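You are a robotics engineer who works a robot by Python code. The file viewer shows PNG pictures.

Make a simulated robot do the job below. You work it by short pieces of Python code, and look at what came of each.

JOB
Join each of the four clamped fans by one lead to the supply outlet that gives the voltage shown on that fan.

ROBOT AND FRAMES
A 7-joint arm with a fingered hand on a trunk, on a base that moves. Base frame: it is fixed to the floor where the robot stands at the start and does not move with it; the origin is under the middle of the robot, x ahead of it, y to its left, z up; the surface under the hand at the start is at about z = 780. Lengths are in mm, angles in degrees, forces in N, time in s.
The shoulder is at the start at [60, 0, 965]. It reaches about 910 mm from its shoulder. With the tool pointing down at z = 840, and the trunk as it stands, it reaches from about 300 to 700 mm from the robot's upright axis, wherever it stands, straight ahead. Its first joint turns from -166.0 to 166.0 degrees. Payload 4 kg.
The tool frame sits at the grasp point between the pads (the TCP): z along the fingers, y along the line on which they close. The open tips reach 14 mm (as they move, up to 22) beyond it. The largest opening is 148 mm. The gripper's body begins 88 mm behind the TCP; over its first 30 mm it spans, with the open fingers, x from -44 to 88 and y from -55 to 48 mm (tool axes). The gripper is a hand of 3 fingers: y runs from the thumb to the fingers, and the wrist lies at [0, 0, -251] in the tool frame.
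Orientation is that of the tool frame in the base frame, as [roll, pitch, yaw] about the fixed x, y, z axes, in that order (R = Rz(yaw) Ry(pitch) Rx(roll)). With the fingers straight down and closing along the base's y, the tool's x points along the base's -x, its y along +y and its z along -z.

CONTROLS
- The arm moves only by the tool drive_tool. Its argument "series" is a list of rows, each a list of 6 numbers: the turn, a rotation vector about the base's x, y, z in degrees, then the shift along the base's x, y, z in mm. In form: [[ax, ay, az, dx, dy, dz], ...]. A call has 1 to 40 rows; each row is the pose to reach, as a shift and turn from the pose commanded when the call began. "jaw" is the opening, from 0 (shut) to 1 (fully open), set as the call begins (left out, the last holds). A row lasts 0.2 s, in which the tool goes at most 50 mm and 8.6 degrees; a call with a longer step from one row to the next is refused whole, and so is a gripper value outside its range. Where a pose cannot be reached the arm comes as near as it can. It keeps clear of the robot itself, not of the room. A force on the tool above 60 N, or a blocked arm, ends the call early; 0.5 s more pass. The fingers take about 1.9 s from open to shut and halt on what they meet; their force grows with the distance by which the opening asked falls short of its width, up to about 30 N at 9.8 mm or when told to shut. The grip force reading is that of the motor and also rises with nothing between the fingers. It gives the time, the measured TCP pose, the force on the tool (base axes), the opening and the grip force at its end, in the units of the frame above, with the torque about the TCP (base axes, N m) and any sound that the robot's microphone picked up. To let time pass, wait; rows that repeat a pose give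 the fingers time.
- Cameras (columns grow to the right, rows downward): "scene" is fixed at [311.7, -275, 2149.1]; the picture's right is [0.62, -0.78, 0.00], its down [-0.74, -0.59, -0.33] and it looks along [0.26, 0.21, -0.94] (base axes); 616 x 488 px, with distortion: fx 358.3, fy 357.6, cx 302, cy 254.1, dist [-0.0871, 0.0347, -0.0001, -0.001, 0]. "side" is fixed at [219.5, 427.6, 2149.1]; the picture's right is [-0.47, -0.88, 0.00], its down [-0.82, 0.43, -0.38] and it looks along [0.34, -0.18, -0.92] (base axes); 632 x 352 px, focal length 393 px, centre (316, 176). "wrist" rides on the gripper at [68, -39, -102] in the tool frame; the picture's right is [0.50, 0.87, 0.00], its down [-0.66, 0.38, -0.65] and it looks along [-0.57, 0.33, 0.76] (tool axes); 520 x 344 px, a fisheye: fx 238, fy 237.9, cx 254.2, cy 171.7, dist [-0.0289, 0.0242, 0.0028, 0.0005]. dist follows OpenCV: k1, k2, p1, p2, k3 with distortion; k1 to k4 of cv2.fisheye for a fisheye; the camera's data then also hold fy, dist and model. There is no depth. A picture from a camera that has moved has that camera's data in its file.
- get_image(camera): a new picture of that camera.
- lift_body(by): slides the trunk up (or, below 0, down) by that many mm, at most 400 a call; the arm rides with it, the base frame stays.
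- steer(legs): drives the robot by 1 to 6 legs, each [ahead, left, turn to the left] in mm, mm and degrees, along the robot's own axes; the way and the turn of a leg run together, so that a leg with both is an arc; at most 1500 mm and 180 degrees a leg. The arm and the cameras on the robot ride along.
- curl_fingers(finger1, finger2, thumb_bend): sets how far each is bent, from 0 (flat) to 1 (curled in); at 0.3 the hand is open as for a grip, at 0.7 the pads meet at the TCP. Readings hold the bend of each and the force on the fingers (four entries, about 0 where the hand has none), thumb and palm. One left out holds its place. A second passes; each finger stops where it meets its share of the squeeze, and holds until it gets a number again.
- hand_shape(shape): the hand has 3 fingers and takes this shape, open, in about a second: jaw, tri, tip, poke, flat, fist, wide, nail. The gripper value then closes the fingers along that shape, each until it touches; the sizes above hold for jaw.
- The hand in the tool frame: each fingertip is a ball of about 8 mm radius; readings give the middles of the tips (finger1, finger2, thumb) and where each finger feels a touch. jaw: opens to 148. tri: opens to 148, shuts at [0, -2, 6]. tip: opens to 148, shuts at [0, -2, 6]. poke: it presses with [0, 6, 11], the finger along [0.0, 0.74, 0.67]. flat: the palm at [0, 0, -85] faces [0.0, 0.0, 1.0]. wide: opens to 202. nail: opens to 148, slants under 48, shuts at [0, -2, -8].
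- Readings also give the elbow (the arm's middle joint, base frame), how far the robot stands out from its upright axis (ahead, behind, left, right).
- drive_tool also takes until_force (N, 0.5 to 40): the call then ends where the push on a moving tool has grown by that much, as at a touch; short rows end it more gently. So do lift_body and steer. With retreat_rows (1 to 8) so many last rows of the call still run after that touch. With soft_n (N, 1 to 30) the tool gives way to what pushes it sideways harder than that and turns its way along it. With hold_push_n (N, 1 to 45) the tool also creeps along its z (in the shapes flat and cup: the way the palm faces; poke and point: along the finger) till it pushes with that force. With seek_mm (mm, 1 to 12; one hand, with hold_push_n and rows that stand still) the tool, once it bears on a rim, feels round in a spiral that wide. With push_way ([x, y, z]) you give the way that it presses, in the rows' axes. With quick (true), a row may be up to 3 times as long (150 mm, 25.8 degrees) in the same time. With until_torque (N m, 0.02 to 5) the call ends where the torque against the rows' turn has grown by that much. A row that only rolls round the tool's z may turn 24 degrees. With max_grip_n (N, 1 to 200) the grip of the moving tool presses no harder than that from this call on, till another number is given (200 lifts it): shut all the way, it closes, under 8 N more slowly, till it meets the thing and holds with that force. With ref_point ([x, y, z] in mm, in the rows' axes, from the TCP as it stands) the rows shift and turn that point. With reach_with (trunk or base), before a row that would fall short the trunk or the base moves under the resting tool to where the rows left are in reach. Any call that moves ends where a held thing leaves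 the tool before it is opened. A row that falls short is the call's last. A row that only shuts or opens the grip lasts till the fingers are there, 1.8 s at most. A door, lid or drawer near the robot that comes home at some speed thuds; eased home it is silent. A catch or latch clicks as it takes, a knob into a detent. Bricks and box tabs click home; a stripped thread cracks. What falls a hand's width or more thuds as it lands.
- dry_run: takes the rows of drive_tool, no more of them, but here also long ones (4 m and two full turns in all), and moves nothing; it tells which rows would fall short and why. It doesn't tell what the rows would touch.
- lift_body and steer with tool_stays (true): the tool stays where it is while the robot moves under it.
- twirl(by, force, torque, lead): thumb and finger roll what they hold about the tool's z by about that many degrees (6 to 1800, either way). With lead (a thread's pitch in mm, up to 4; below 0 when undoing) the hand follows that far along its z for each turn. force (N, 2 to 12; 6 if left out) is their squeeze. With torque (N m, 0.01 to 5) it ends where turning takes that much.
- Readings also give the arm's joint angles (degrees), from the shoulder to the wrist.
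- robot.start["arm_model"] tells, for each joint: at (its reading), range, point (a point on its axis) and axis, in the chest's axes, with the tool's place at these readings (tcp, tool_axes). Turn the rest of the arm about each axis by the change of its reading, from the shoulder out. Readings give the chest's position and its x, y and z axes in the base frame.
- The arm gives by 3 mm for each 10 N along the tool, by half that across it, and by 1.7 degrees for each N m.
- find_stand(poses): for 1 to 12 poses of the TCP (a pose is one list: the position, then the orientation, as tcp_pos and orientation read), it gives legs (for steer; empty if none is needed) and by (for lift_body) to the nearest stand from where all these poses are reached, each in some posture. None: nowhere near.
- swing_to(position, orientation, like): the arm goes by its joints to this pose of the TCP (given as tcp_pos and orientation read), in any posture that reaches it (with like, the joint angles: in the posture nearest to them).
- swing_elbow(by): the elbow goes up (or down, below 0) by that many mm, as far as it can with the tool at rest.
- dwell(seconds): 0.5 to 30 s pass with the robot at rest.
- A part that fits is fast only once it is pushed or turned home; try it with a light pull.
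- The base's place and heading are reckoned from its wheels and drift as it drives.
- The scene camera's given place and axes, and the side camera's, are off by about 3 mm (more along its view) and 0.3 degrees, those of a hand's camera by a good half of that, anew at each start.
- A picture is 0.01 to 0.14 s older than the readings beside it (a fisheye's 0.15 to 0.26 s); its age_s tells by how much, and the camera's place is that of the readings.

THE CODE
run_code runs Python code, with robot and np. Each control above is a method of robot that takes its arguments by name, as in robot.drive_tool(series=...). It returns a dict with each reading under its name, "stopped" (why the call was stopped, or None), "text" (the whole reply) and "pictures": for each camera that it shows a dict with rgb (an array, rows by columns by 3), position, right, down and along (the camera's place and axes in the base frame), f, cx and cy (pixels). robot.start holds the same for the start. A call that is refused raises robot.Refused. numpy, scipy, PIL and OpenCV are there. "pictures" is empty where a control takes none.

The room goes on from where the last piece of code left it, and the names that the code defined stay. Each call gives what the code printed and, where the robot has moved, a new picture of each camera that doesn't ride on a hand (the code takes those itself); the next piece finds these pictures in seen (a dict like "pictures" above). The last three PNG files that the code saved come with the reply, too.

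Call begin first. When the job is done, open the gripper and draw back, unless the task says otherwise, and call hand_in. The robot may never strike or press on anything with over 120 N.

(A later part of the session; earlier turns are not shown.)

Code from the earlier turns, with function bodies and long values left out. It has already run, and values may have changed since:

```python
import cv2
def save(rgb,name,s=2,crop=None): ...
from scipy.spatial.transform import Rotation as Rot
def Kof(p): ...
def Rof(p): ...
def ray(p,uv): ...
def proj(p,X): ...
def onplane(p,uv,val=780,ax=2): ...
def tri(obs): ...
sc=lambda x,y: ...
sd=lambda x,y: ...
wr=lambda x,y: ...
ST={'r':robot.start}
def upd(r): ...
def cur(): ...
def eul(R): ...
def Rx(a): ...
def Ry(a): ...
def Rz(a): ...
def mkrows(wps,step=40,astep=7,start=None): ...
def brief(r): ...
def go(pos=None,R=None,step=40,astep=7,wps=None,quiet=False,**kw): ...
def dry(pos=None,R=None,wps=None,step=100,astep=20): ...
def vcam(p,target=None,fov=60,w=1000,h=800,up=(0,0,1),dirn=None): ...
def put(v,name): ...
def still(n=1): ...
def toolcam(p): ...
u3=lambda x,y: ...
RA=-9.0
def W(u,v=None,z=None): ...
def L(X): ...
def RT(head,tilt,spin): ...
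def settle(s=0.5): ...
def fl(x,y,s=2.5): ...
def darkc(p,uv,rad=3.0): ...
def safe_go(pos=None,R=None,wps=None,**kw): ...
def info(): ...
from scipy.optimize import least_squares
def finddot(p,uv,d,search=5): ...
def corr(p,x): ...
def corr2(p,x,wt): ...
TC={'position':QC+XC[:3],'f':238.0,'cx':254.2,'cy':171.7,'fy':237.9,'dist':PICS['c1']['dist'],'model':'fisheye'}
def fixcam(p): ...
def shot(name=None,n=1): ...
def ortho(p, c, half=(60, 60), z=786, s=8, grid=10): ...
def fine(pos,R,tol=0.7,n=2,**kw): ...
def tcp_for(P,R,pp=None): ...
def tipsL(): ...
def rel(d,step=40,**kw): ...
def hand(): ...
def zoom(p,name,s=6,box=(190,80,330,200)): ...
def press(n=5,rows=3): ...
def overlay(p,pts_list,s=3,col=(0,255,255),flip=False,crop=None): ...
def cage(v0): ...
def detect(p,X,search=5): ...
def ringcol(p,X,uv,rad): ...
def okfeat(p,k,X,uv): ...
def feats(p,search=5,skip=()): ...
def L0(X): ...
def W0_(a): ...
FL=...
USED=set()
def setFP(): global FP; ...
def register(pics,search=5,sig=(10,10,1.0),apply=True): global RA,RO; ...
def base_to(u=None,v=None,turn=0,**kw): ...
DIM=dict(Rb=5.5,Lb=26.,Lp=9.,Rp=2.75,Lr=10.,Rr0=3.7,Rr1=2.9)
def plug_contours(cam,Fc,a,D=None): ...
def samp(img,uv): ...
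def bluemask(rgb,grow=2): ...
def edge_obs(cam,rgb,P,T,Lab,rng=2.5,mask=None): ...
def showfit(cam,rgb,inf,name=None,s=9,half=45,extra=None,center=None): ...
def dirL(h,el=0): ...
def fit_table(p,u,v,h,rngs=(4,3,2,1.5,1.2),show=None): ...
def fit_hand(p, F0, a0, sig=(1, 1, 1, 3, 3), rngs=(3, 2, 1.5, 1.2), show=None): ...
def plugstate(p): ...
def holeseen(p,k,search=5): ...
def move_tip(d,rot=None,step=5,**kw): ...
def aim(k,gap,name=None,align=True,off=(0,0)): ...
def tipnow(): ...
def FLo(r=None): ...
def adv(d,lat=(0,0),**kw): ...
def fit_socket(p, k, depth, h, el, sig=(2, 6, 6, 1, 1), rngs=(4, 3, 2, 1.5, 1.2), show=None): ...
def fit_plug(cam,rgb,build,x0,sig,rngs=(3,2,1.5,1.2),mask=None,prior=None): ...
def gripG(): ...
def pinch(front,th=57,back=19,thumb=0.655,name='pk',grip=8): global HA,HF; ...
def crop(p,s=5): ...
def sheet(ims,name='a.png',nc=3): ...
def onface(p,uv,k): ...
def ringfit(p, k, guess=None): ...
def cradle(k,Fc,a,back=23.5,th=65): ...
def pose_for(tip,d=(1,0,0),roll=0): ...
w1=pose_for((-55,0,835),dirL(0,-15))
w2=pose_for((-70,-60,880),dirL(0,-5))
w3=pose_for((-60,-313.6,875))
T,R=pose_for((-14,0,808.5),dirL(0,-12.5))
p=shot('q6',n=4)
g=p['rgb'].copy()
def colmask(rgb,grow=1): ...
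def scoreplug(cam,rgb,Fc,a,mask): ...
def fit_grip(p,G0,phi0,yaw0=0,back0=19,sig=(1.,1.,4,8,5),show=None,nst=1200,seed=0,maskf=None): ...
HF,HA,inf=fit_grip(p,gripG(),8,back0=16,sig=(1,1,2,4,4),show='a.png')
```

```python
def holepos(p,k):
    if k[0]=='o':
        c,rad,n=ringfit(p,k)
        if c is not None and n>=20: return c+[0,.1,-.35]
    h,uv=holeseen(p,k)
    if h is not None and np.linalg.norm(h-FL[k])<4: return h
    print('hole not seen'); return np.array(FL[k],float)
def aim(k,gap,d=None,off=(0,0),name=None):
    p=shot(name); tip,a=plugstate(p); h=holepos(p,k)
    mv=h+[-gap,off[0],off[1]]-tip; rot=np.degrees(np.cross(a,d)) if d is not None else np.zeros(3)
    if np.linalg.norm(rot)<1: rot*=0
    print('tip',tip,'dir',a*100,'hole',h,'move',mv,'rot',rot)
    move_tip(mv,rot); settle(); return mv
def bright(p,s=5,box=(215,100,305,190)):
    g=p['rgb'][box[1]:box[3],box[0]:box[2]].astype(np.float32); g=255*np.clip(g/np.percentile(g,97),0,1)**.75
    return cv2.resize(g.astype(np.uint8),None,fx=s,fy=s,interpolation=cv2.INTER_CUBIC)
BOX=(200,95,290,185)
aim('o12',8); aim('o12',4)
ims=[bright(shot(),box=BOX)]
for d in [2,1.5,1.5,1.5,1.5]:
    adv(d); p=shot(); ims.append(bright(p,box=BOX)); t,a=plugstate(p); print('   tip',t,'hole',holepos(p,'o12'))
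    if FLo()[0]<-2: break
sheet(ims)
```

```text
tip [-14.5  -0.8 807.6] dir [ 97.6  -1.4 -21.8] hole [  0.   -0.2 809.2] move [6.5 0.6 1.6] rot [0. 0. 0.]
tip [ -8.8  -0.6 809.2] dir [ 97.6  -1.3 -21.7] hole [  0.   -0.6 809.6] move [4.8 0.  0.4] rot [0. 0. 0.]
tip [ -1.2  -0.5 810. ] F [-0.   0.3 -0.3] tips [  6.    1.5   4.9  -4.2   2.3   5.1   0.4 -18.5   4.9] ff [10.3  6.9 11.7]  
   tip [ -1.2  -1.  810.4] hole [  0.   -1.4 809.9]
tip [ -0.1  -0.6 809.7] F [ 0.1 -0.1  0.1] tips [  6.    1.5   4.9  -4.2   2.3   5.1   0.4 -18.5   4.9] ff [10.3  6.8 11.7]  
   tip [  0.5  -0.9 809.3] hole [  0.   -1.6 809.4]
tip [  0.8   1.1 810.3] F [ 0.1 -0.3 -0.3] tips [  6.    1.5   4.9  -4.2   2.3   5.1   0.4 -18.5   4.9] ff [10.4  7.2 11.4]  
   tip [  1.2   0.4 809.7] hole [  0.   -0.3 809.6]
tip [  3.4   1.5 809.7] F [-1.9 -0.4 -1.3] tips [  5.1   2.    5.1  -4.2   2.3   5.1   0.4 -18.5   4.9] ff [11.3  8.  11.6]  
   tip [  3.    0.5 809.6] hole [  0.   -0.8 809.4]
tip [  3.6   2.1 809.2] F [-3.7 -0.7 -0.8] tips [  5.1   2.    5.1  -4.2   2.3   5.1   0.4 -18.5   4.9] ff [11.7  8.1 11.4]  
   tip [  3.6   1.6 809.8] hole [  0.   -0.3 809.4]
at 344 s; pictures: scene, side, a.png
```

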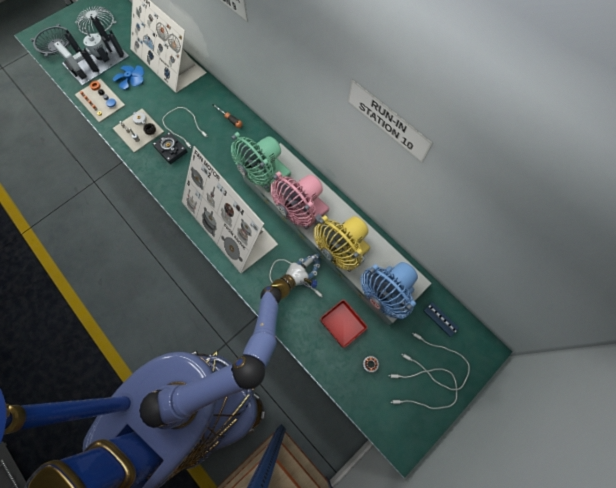

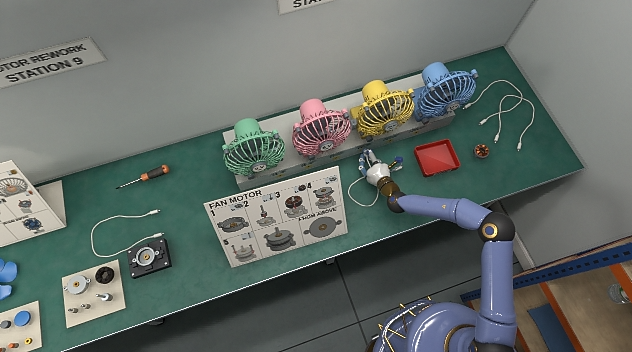

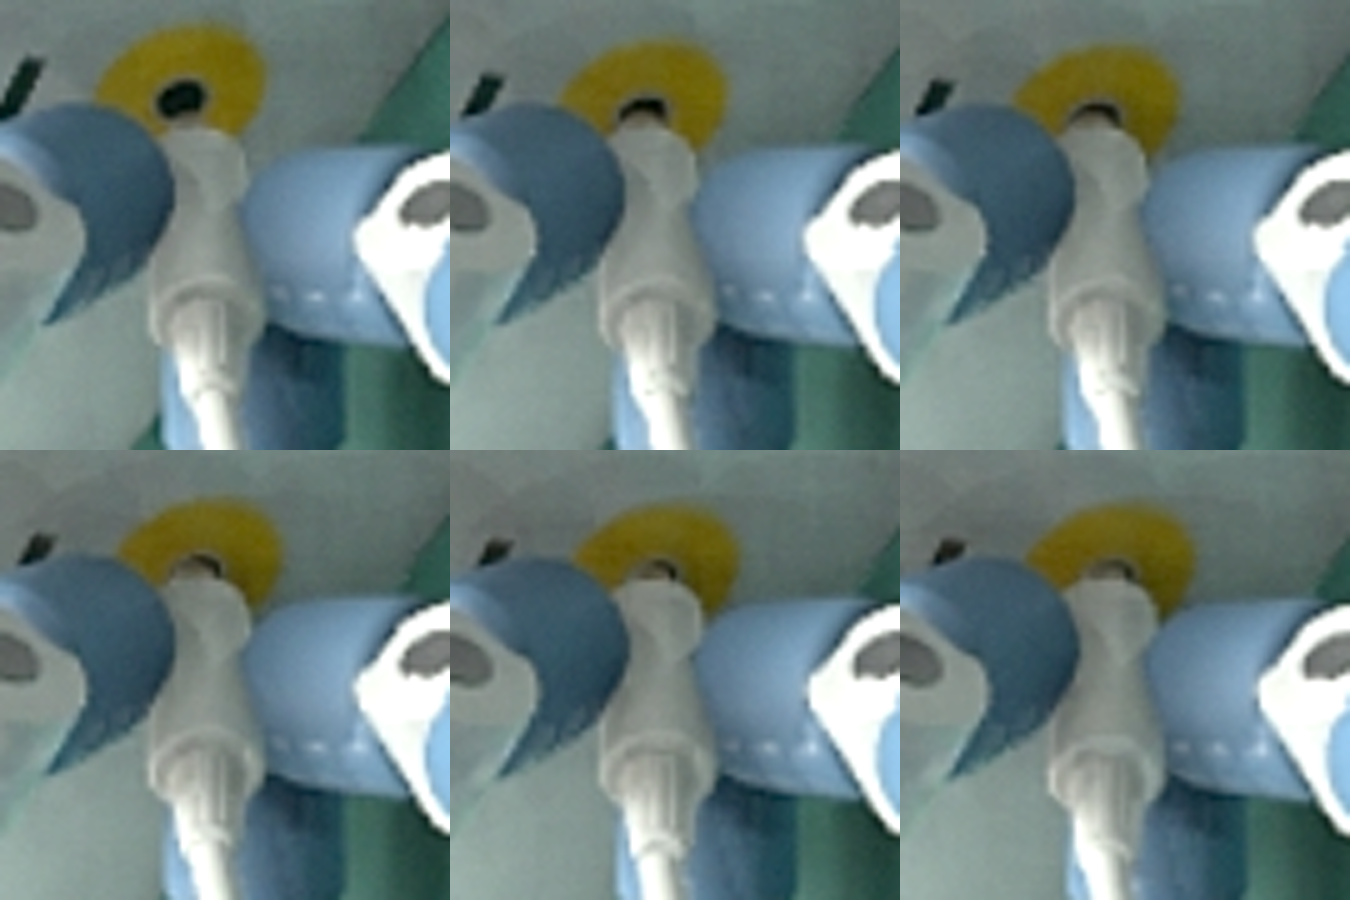

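```python
ims=[]
for d,lat in [(0,(-1,-2)),(0,(0,-2)),(0,(0,-1.5))]:
    adv(d,lat); p=shot(); ims.append(bright(p,box=BOX))
for d in [1.5,1.5,1.5,1.5,1.5,1.5]:
    adv(d); p=shot(); ims.append(bright(p,box=BOX))
    if FLo()[0]<-12: break
sheet(ims); hand()
```

```text
tip [  3.4   1.  809.4] F [-3.   0.2  0.1] tips [  5.1   2.    5.1  -4.2   2.3   5.1   0.4 -18.5   4.9] ff [10.6  7.8 11.5]  
tip [  3.5  -1.3 806.4] F [-2.   0.7  2.1] tips [  5.1   2.    5.1  -4.2   2.3   5.1  -0.7 -19.    4.4] ff [10.2  7.5 13.2]  
tip [  3.9   0.2 806.4] F [-2.7  0.3  3.4] tips [  5.1   2.    5.1  -4.2   2.3   5.1  -0.7 -19.    4.4] ff [10.3  7.6 14.7]  
tip [  5.2   0.4 806.6] F [-5.4  0.7  3.1] tips [  5.1   2.    5.1  -4.2   2.3   5.1  -0.7 -19.    4.4] ff [10.6  7.7 14.8]  
tip [  5.4   0.8 807.2] F [-7.7  0.1  2.7] tips [  5.    3.9   5.3  -4.2   2.3   5.1  -0.4 -18.8   5.4] ff [10.8  8.  14.1]  
tip [  5.3  -0.2 806.1] F [-11.6  -0.1   2.8] tips [  5.    3.9   5.3  -4.2   2.3   5.1  -0.4 -18.8   5.4] ff [11.3  8.7 14.8]  
tip [  5.7  -0.  806. ] F [-12.4   0.2   2.7] tips [  5.    3.9   5.3  -4.2   2.3   5.1  -0.1 -19.5   4.2] ff [11.7  8.9 15. ]  
tips [[5.0, 3.9, 5.3], [-4.2, 2.3, 5.1], [-0.1, -19.5, 4.2]] bend [0.71, 0.71, 0.63] ff [11.7, 8.9, 0.1, 0.1, 15.0, 0.0] gf 12.3 F [-13.4, 2.2, 2.3] touch [[3.5, -0.3, 4.2], [-0.5, -1.2, 3.4], [1.0, -14.1, 5.5]]
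at 350 s; pictures: scene, side, a.png
```

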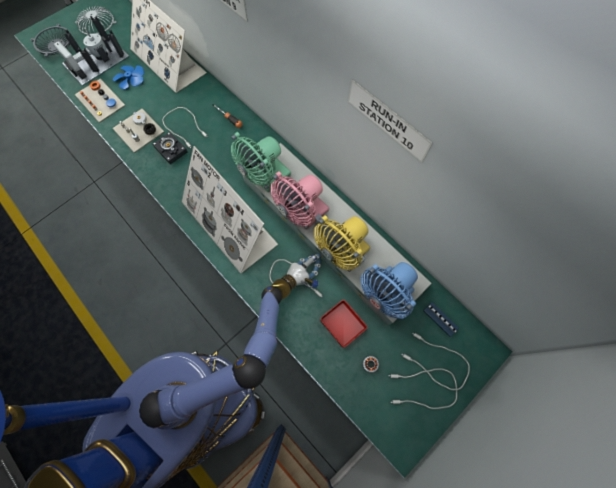

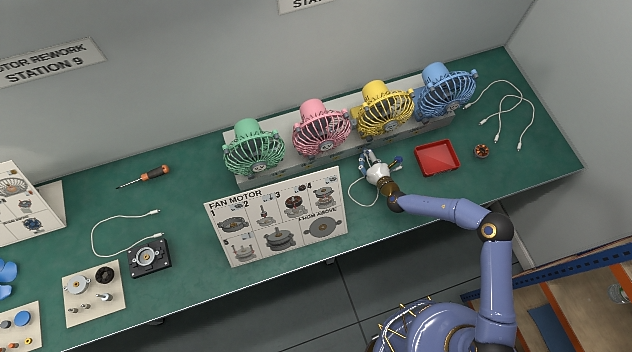

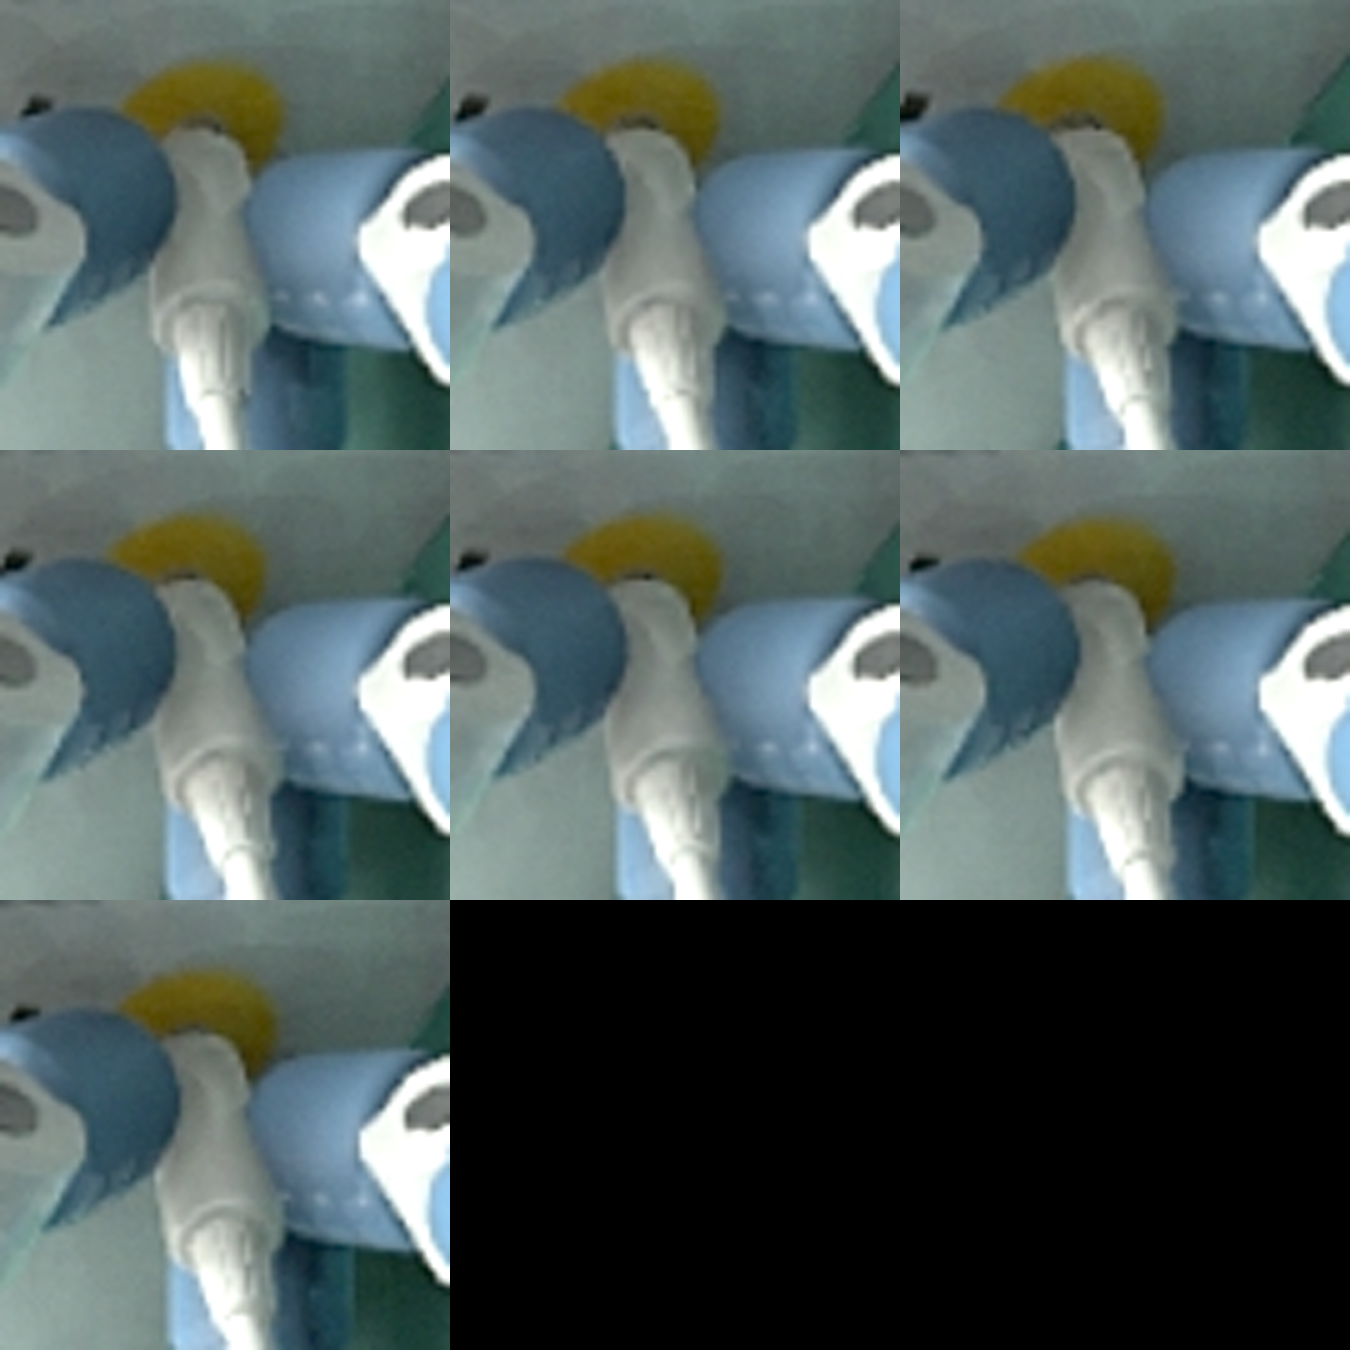

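```python
def gstate(k,phi0=12,name=None,yaw0=3,back0=15,show=None):
    global HF,HA
    p=shot(name,n=3); HF,HA,inf=fit_grip(p,gripG(),phi0,yaw0=yaw0,back0=back0,sig=(1,1,2,4,3),show=show,nst=500); t,a=plugstate(p)
    print('   tip',t,'head %.1f elev %.1f'%(np.degrees(np.arctan2(a[1],a[0])),np.degrees(np.arcsin(a[2]))),'F',FLo()); return p,inf
p,inf=gstate('o12',13,show='a.png')
ims=[]
for d,lat in [(-1,(0,-1.5)),(0,(0,-1.5)),(0,(0,-1.5))]:
    adv(d,lat); p,inf=gstate('o12',16); ims.append(bright(p,box=BOX))
sheet(ims,'b.png')
```

```text
grip fit dx,dup,back,phi,yaw [0.1, -1.1, 12.9, 16.4, 3.9] 25 0.26 score 130
   tip [  3.2   0.  809.6] head -1.0 elev -4.6 F [-12.4   0.2   2.7]
tip [  3.9   1.3 808.6] F [-9.9  0.3  4. ] tips [  5.    3.9   5.3  -4.2   2.3   5.1  -0.1 -19.5   4.2] ff [11.3  8.2 16.2]  
grip fit dx,dup,back,phi,yaw [0.3, -0.9, 13.1, 17.5, 4.4] 26 0.27 score 130
   tip [  4.5  -0.1 809.8] head -1.6 elev -3.4 F [-9.9  0.3  4. ]
tip [  3.1  -1.4 809.7] F [-8.9  0.6  5.9] tips [  5.    3.9   5.3  -4.2   2.3   5.1   0.1 -18.3   4.8] ff [11.   8.  17.9]  
grip fit dx,dup,back,phi,yaw [-1.0, -0.4, 11.8, 14.9, 6.7] 28 0.3 score 118
   tip [  2.1  -1.3 807.7] head -3.8 elev -5.9 F [-8.9  0.6  5.9]
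tip [  1.9   1.  807.3] F [-8.   0.6  7.3] tips [  5.    3.9   5.3  -4.2   2.3   5.1   0.1 -18.3   4.8] ff [10.8  7.6 19.8]  
grip fit dx,dup,back,phi,yaw [-0.7, -0.4, 12.9, 16.2, 5.3] 26 0.29 score 115
   tip [  3.2  -0.2 807.7] head -2.4 elev -4.4 F [-8.   0.6  7.3]
at 353 s; pictures: scene, side, a.png, b.png
```

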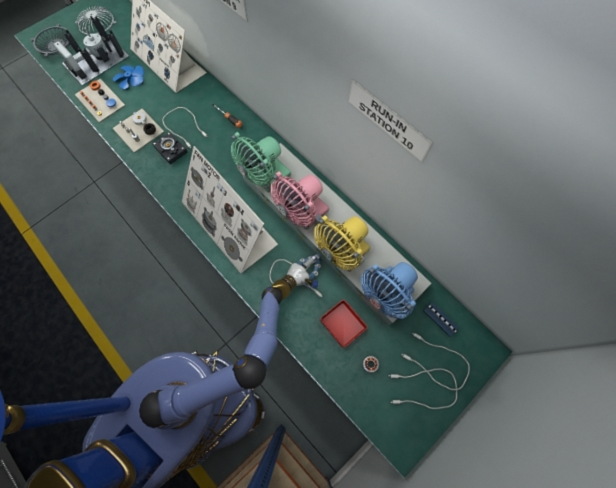

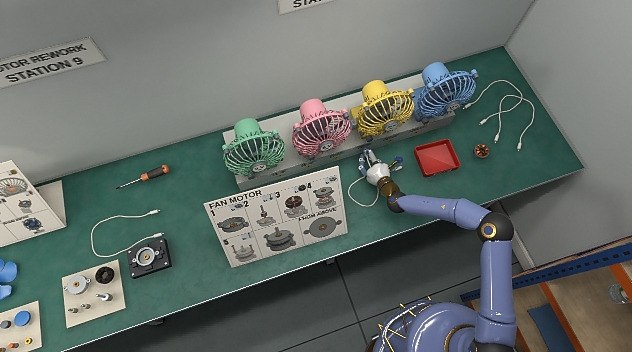

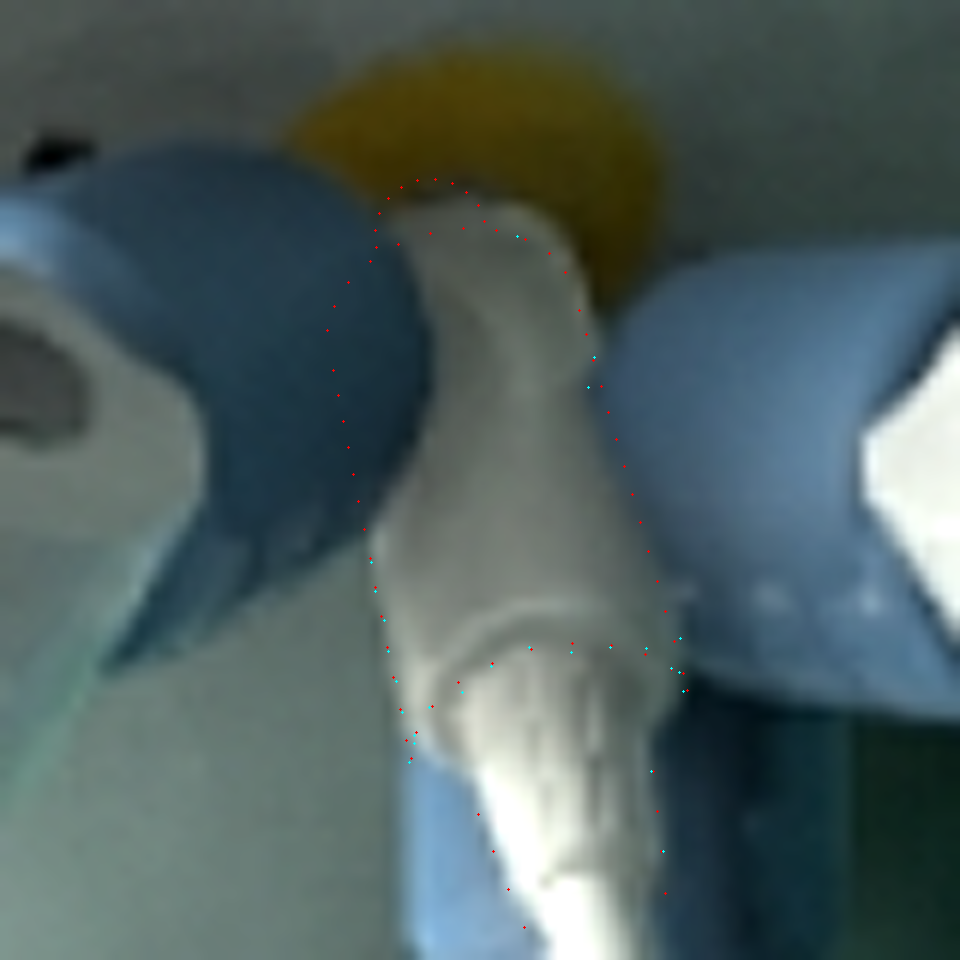

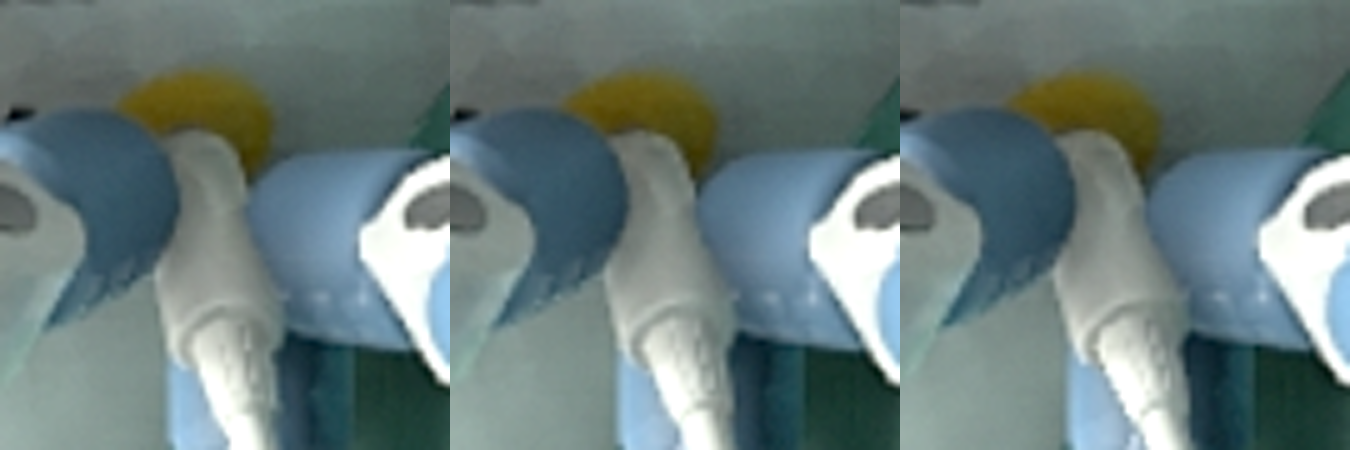

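```python
adv(-1,(0,4.5)); adv(-2.5,(0,1.5))
upd(robot.curl_fingers(finger1=0.61,finger2=0.61,thumb_bend=0.58)); settle(); hand()
p=shot('q7',n=3); fit_socket(p,'o12',5,0,0,sig=(2,5,5,.5,.5),show='a.png')
rel([-15,0,6],step=5,quiet=True); settle()
p=shot('q8',n=3); fit_socket(p,'o12',5,0,0,sig=(2,5,5,.5,.5),show='b.png')
```

```text
tip [  4.4  -1.1 808.9] F [-7.   0.8  2. ] tips [  5.    3.9   5.3  -4.2   2.3   5.1   0.1 -18.3   4.8] ff [11.3  8.  14.6]  
tip [  3.9  -0.3 809.1] F [-2.2  0.4 -1.5] tips [  6.8   3.2   5.2  -4.2   2.3   5.1   0.1 -18.3   4.8] ff [11.3  7.7 12.4]  
tips [[21.3, 12.4, 6.6], [-20.8, 12.3, 5.8], [-0.4, -31.0, 6.1]] bend [0.62, 0.61, 0.57] ff [0.0, 0.0, 0.0, 0.0, 4.5, 0.1] gf 2.3 F [-3.7, 0.9, -2.3] touch [None, None, [4.7, -34.4, 14.6]]
socket fit depth,head,elev,dv,dz [5.9, -0.6, -1.7, -0.2, 0.6] 60 0.24
socket fit depth,head,elev,dv,dz [5.3, 1.8, -2.8, 0.1, 0.6] 68 0.24
at 358 s; pictures: scene, side, a.png, b.png
```

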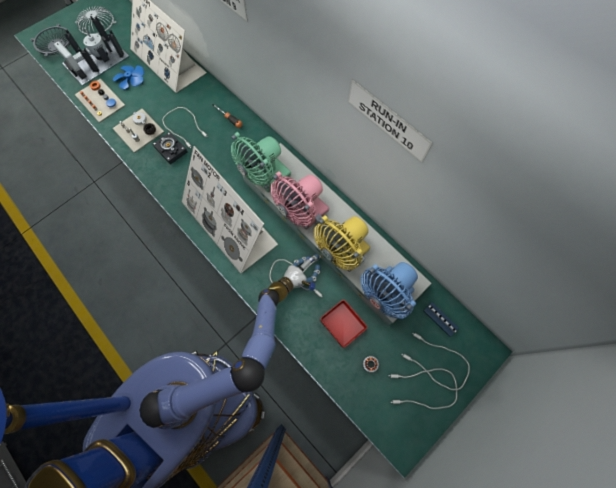

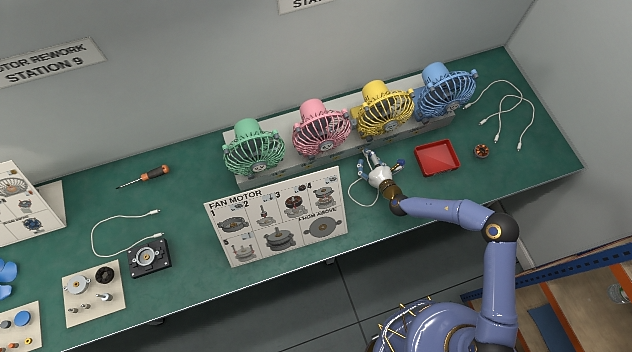

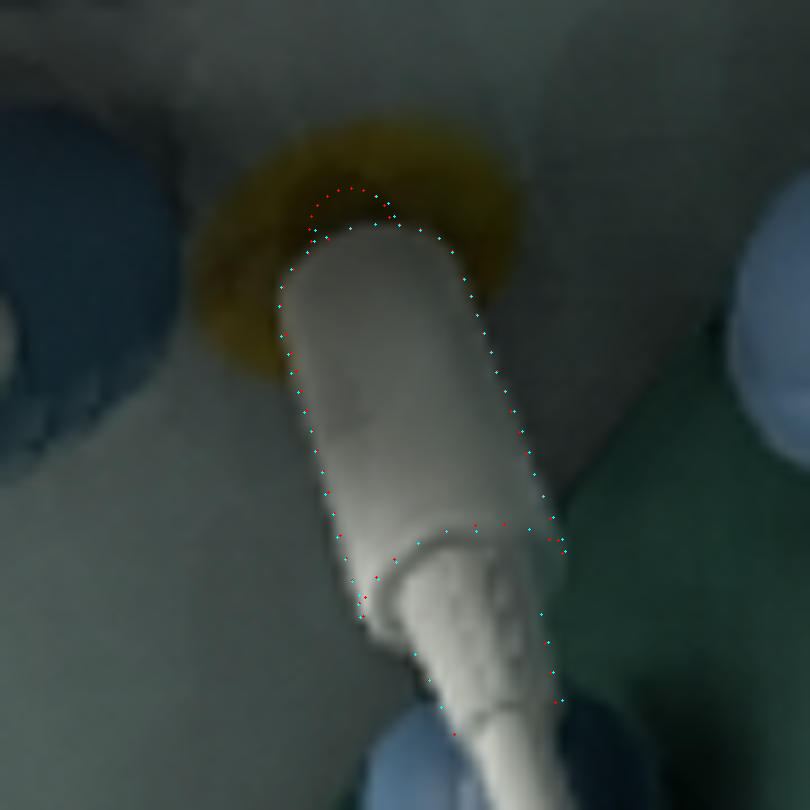

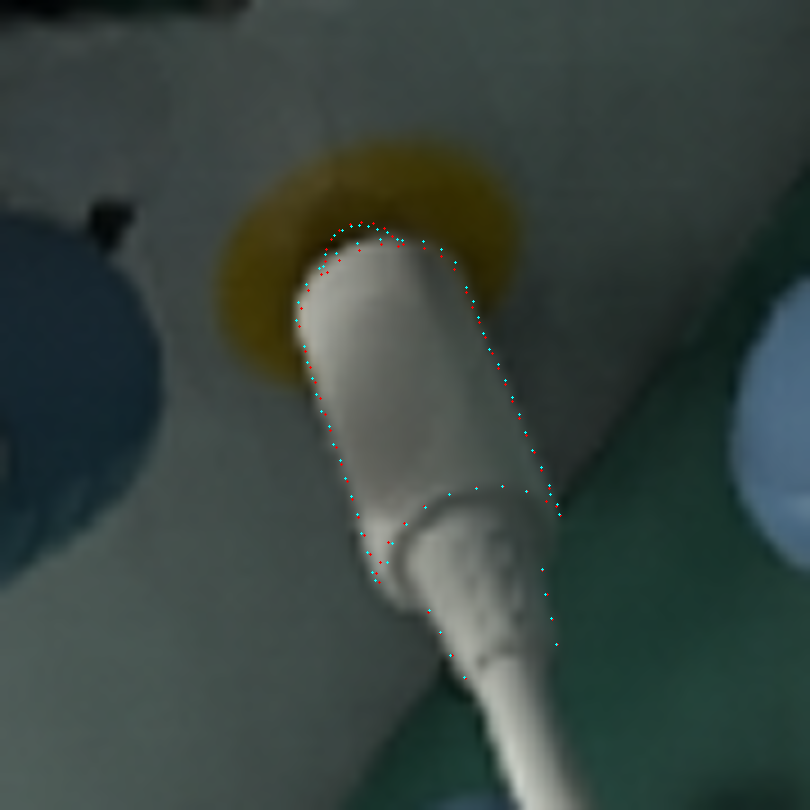

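```python
USED.add('o12')
safe_go(wps=[(W(-100,0,850),RT(0,65,-90)),(W(-170,0,900),RT(0,45,-70))],step=25); info()
upd(robot.swing_elbow(by=150)); info()
safe_go(W(-200,-20,920),RT(0,10,-30)); info()
safe_go(W(-200,-160,920),RT(0,10,100),astep=8); info()
safe_go(W(-150,-160,910),RT(0,60,150),astep=6); info()
```

```text
t 360.1 pos [557.9, -16.3, 901.5] ori [-136.8, 14.3, -113.2] F [0.4, 0.0, 0.3] w 33.6 gf 0.0 stop: None
L tcp [-170.1    2.7  901.5] elbow [-589.9 -137.9 1242.8] wrist [-347.8    1.3 1078.8] q [42.5, 30.6, 52.9, 110.6, -90.7, 26.7, -76.6] base [-98.0, 16.7, 0.3]
L tcp [-170.6    3.4  899.6] elbow [-598.8  -99.8 1258.4] wrist [-348.3    1.4 1076.8] q [29.8, 24.8, 35.6, 110.7, -84.2, 18.2, -77.7] base [-98.0, 16.7, 0.3]
t 363.0 pos [524.5, -35.5, 918.9] ori [-174.9, 8.3, -158.7] F [-0.6, -0.5, -0.1] w 33.6 gf 0.0 stop: None
L tcp [-200.1  -21.5  918.9] elbow [-543.1 -128.6 1211.8] wrist [-242.5  -20.3 1166.3] q [33.7, 38.5, 47.5, 77.1, -32.4, 67.6, -95.6] base [-98.0, 16.7, 0.3]
t 366.8 pos [504.4, -174.5, 921.7] ori [170.1, -1.8, 71.2] F [-0.7, 0.2, 0.1] w 33.6 gf 0.0 stop: None
L tcp [-198.4 -161.9  921.7] elbow [-559.7 -133.1 1223.8] wrist [-242.3 -162.1 1168.8] q [32.7, 34.0, 20.3, 74.0, -10.9, 64.1, 6.3] base [-98.0, 16.7, 0.3]
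t 369.8 pos [552.7, -181.9, 911.2] ori [138.8, -48.5, 40.4] F [0.3, 0.6, -0.3] w 33.6 gf 0.0 stop: None
L tcp [-149.6 -161.7  911.2] elbow [-624.6 -218.6 1227.1] wrist [-367.2 -161.2 1036.3] q [65.7, 34.9, 53.4, 115.2, 20.0, -18.4, 12.8] base [-98.0, 16.7, 0.3]
at 370 s; pictures: scene, side
```

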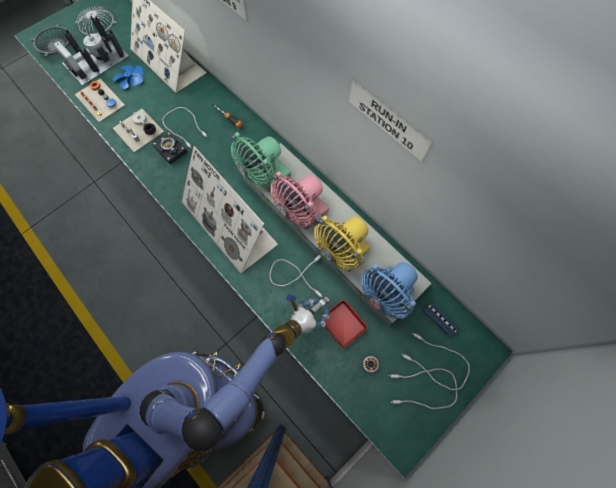

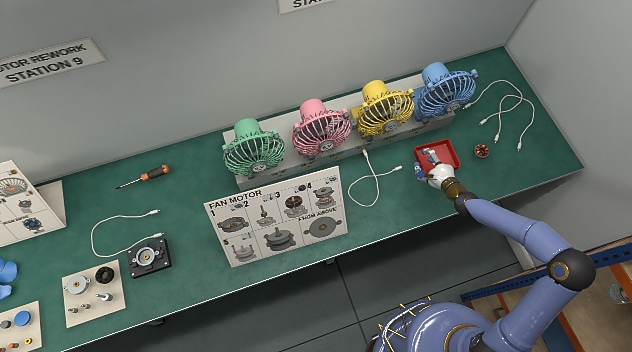

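```python
AM=robot.start['arm_model']; AQ=np.array(AM['at']); AP=np.array(AM['point']); AX=np.array(AM['axis']); AX/=np.linalg.norm(AX,axis=1)[:,None]; ARG=np.array(AM['range'])
ATR=np.array(AM['tool_axes']).T; AT=np.array(AM['tcp'])
def chest():
    r=ST['r']; return np.array(r['chest position']),np.array(r['chest axes']).T
def fk(q,ch=None):
    cp,cR=ch or chest(); R=np.eye(3); t=np.zeros(3); pts=[]
    for i in range(7):
        pts.append(R@AP[i]+t); Ri=Rot.from_rotvec(AX[i]*np.radians(q[i]-AQ[i])).as_matrix(); t=t+R@(AP[i]-Ri@AP[i]); R=R@Ri
    return cp+cR@(R@AT+t),cR@R@ATR,cp+np.array(pts)@cR.T
def ik(pos,R,q3,q0,ch=None):
    def f(x):
        q=np.r_[x[:2],q3,x[2:]]; p,Rq,_=fk(q,ch); return np.r_[p-pos,Rot.from_matrix(Rq@R.T).as_rotvec()*300]
    s=least_squares(f,np.delete(np.array(q0,float),2)); q=np.r_[s.x[:2],q3,s.x[2:]]; return q,np.linalg.norm(s.fun)
p_,R_,pts=fk(ST['r']['joint angles']); print(p_-cur()[0],L(pts[3]),L(ST['r']['elbow']))
def postures(pos,R,ch=None):
    for q3 in [-75,-50,-25,0,25,50]:
        q,e=ik(pos,R,q3,[q3*.7+10,50,q3,95,0,-30,150],ch); el=L(fk(q,ch)[2][3])
        w=lambda a:(a+180)%360-180
        if q[5]>0: q[4]+=180;q[5]*=-1;q[6]+=180
        print('  q3',q3,'elbow',np.round(el),'q',np.round(w(q)),'| alt',np.round([w(q[4]+180),-q[5],w(q[6]+180)]),'err %.0f'%e)
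for n,(pos,R) in {'o12':(W(-30,0,808),RT(0,69,-90)),'jB':(W(-15,-313,868),RT(0,82,-90)),'jB roll':(W(-15,-313,868),RT(0,82,-130)),'o24':(W(-30,-221,812),RT(0,57,-90)),'jY':(W(-15,-88,868),RT(0,82,-90))}.items():
    print(n); postures(pos,R)
```

```text
[-0.1  2.2  0.9] [-624.4 -218.8 1227.6] [-624.6 -218.6 1227.1]
o12
  q3 -75 elbow [-523.  179.  980.] q [-42.  86. -75.  93. -19. -40. -89.] | alt [161.  40.  91.] err 0
  q3 -50 elbow [-504.  124. 1080.] q [ -31.   66.  -50.   93.   -9.  -34. -127.] | alt [171.  34.  53.] err 0
  q3 -25 elbow [-489.   49. 1128.] q [ -15.   55.  -25.   93.    2.  -33. -159.] | alt [-178.   33.   21.] err 0
  q3 0 elbow [-478.  -25. 1142.] q [  2.  52.   0.  93.  11. -34. 173.] | alt [-169.   34.   -7.] err 0
  q3 25 elbow [-471. -100. 1128.] q [ 20.  55.  25.  93.  17. -38. 148.] | alt [-163.   38.  -32.] err 0
  q3 50 elbow [-468. -176. 1080.] q [ 36.  66.  50.  93.  20. -44. 123.] | alt [-160.   44.  -57.] err 0
jB
  q3 -75 elbow [-426.  -41.  975.] q [  -0.   87.  -75.   76.  -10.  -65. -101.] | alt [170.  65.  79.] err 0
  q3 -50 elbow [-438.  -82. 1051.] q [   8.   71.  -50.   76.  -23.  -59. -121.] | alt [157.  59.  59.] err 0
  q3 -25 elbow [-462. -139. 1093.] q [  21.   62.  -25.   76.  -33.  -52. -138.] | alt [147.  52.  42.] err 0
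  q3 0 elbow [-490. -198. 1106.] q [  36.   59.    0.   76.  -40.  -44. -152.] | alt [140.  44.  28.] err 0
  q3 25 elbow [-521. -256. 1093.] q [  51.   62.   25.   76.  -45.  -34. -169.] | alt [135.  34.  11.] err 0
  q3 50 elbow [-553. -308. 1051.] q [ 64.  71.  50.  76. -44. -23. 169.] | alt [136.  23. -11.] err 0
jB roll
  q3 -75 elbow [-426.  -40.  975.] q [  -0.   87.  -75.   76.  -10.  -65. -141.] | alt [170.  65.  39.] err 0
  q3 -50 elbow [-438.  -82. 1051.] q [   8.   71.  -50.   76.  -23.  -59. -161.] | alt [157.  59.  19.] err 0
  q3 -25 elbow [-462. -139. 1093.] q [  21.   62.  -25.   76.  -33.  -52. -178.] | alt [147.  52.   2.] err 0
  q3 0 elbow [-490. -198. 1106.] q [ 36.  59.   0.  76. -40. -44. 168.] | alt [140.  44. -12.] err 0
  q3 25 elbow [-521. -256. 1093.] q [ 51.  62.  25.  76. -45. -34. 151.] | alt [135.  34. -29.] err 0
  q3 50 elbow [-553. -308. 1051.] q [ 64.  71.  50.  76. -44. -23. 129.] | alt [136.  23. -51.] err 0
o24
  q3 -75 elbow [-440.   27. 1014.] q [-12.  80. -75.  81. -44. -56. -83.] | alt [136.  56.  97.] err 0
  q3 -50 elbow [-453.  -21. 1092.] q [  -3.   64.  -50.   81.  -54.  -41. -100.] | alt [126.  41.  80.] err 0
  q3 -25 elbow [-471.  -82. 1132.] q [  10.   55.  -25.   81.  -60.  -28. -114.] | alt [120.  28.  66.] err 0
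  q3 0 elbow [-490. -144. 1143.] q [  26.   52.    0.   81.  -59.  -17. -132.] | alt [121.  17.  48.] err 0
  q3 25 elbow [-509. -205. 1132.] q [ 42.  55.  25.  81. -26.  -7. 179.] | alt [154.   7.  -1.] err 0
  q3 50 elbow [-529. -266. 1092.] q [ 55.  64.  50.  81.  54. -13.  81.] | alt [-126.   13.  -99.] err 0
jY
  q3 -75 elbow [-487.  134.  985.] q [ -32.   85.  -75.   94.   -2.  -51. -103.] | alt [178.  51.  77.] err 0
  q3 -50 elbow [-478.   75. 1085.] q [ -21.   65.  -50.   94.   -4.  -49. -133.] | alt [176.  49.  47.] err 0
  q3 -25 elbow [-477.   -1. 1133.] q [  -6.   54.  -25.   94.   -5.  -48. -157.] | alt [175.  48.  23.] err 0
  q3 0 elbow [-479.  -75. 1146.] q [  12.   51.    0.   94.   -5.  -47. -177.] | alt [175.  47.   3.] err 0
  q3 25 elbow [-485. -150. 1133.] q [ 30.  54.  25.  94.  -4. -46. 162.] | alt [176.  46. -18.] err 0
  q3 50 elbow [-495. -225. 1085.] q [ 46.  65.  50.  94.  -2. -45. 137.] | alt [178.  45. -43.] err 0
at 370 s; pictures: none, as the robot has not moved
```

```python
def set_q3(target,step=22):
    pos,R=cur()
    while abs(ST['r']['joint angles'][2]-target)>4:
        q0=np.array(ST['r']['joint angles']); q3=q0[2]+np.clip(target-q0[2],-step,step); q,e=ik(pos,R,q3,q0)
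        dev=max(np.linalg.norm(fk(q0+(q-q0)*t)[0]-pos) for t in(.25,.5,.75))
        print('->',np.round(q),'dev %.0f'%dev)
        if e>2 or dev>25 or np.any(q<ARG[:,0]) or np.any(q>ARG[:,1]): print('abort'); break
        r=upd(robot.swing_to(position=[float(x) for x in pos],orientation=[float(x) for x in eul(R)],like=[float(x) for x in q]))
        if r['stopped'] or abs(r['joint angles'][2]-q0[2])<2: print('no progress',r['stopped']); break
    info()
safe_go(W(-150,-160,910),RT(0,72,150),astep=6); info()
set_q3(-35)
```

```text
t 370.6 pos [552.4, -178.4, 910.8] ori [123.1, -55.4, 52.7] F [-0.7, 0.0, -0.4] w 33.6 gf 0.1 stop: None
L tcp [-150.4 -158.3  910.8] elbow [-616.9 -265.3 1191.1] wrist [-389.  -157.6  988.6] q [71.1, 44.9, 59.5, 120.9, 3.4, -36.3, 18.3] base [-98.0, 16.7, 0.3]
-> [ 55.  33.  38. 121. -10. -37.  45.] dev 10
-> [ 37.  28.  15. 121. -17. -40.  62.] dev 5
-> [ 18.  28.  -6. 121. -22. -43.  75.] dev 3
-> [  2.  30. -25. 121. -25. -46.  86.] dev 4
-> [ -6.  33. -35. 121. -27. -49.  92.] dev 1
-> [ -6.  33. -35. 121. -27. -49.  92.] dev 1
no progress None
L tcp [-150.2 -156.6  909.8] elbow [-562.6  -37.9 1231.4] wrist [-388.8 -155.7  987.6] q [-2.5, 31.2, -30.8, 120.9, -26.4, -47.4, 88.8] base [-98.0, 16.7, 0.3]
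at 376 s; pictures: scene, side
```

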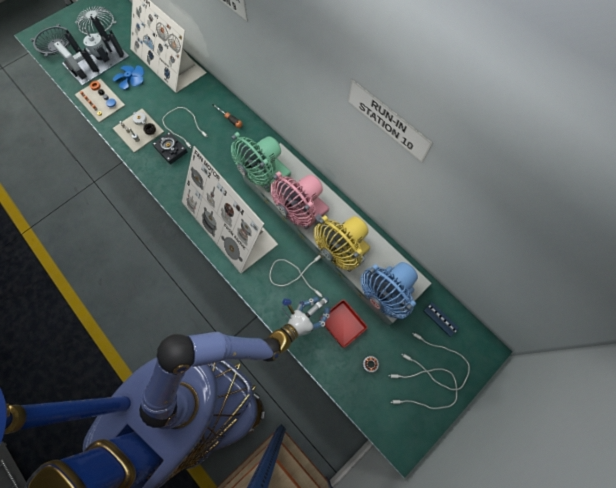

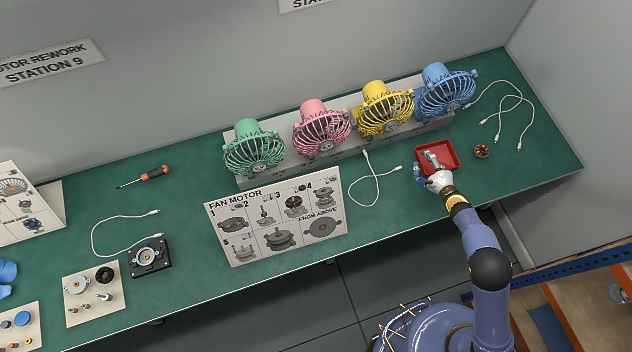

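```python
safe_go(W(-140,-140,915),RT(0,68,30),astep=8); info()
safe_go(W(-120,-120,900),RT(0,68,-90),astep=8); info()
safe_go(wps=[(W(-70,-60,870),RT(0,62,-90)),(W(-45,-55,850),RT(0,55,-90))],step=20); settle(); info()
p=shot('r1',n=3); save(p['rgb'],'a.png',2.5); put(vcam(p,W(-15,0,808),fov=25,w=900,h=700),'b.png')
fit_socket(p,'o12',5.5,0,0,sig=(2,3,3,.5,.5))
```

```text
t 379.5 pos [565.1, -165.1, 915.4] ori [129.1, 53.2, 114.0] F [-0.7, -0.9, 0.6] w 33.6 gf 0.1 stop: None
L tcp [-139.9 -143.2  915.4] elbow [-544.    78.5 1181.5] wrist [-372.3 -142.6 1010.2] q [-30.1, 47.6, -66.2, 117.8, -35.8, -51.9, 1.6] base [-98.0, 16.7, 0.3]
t 383.0 pos [587.7, -144.6, 900.2] ori [-112.3, -0.1, -98.8] F [-1.2, 0.0, 0.7] w 33.6 gf 0.0 stop: None
L tcp [-120.8 -119.5  900.2] elbow [-509.   164.3  965.3] wrist [-353.  -119.7  995.4] q [-38.6, 89.3, -95.5, 114.8, -28.5, -71.3, -76.7] base [-98.0, 16.7, 0.3]
t 384.8 pos [673.4, -93.3, 849.6] ori [-124.6, 0.3, -98.9] F [0.2, -0.7, -0.4] w 33.6 gf 0.1 stop: None
L tcp [-44.  -55.3 849.5] elbow [-499.2  152.1  972.7] wrist [-250.6  -55.5  992. ] q [-36.0, 89.1, -93.4, 91.2, -46.1, -57.8, -58.5] base [-98.0, 16.7, 0.3]
socket fit depth,head,elev,dv,dz [7.1, -1.9, 1.3, -0.1, 0.0] 33 0.23
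at 385 s; pictures: scene, side, a.png, b.png
```

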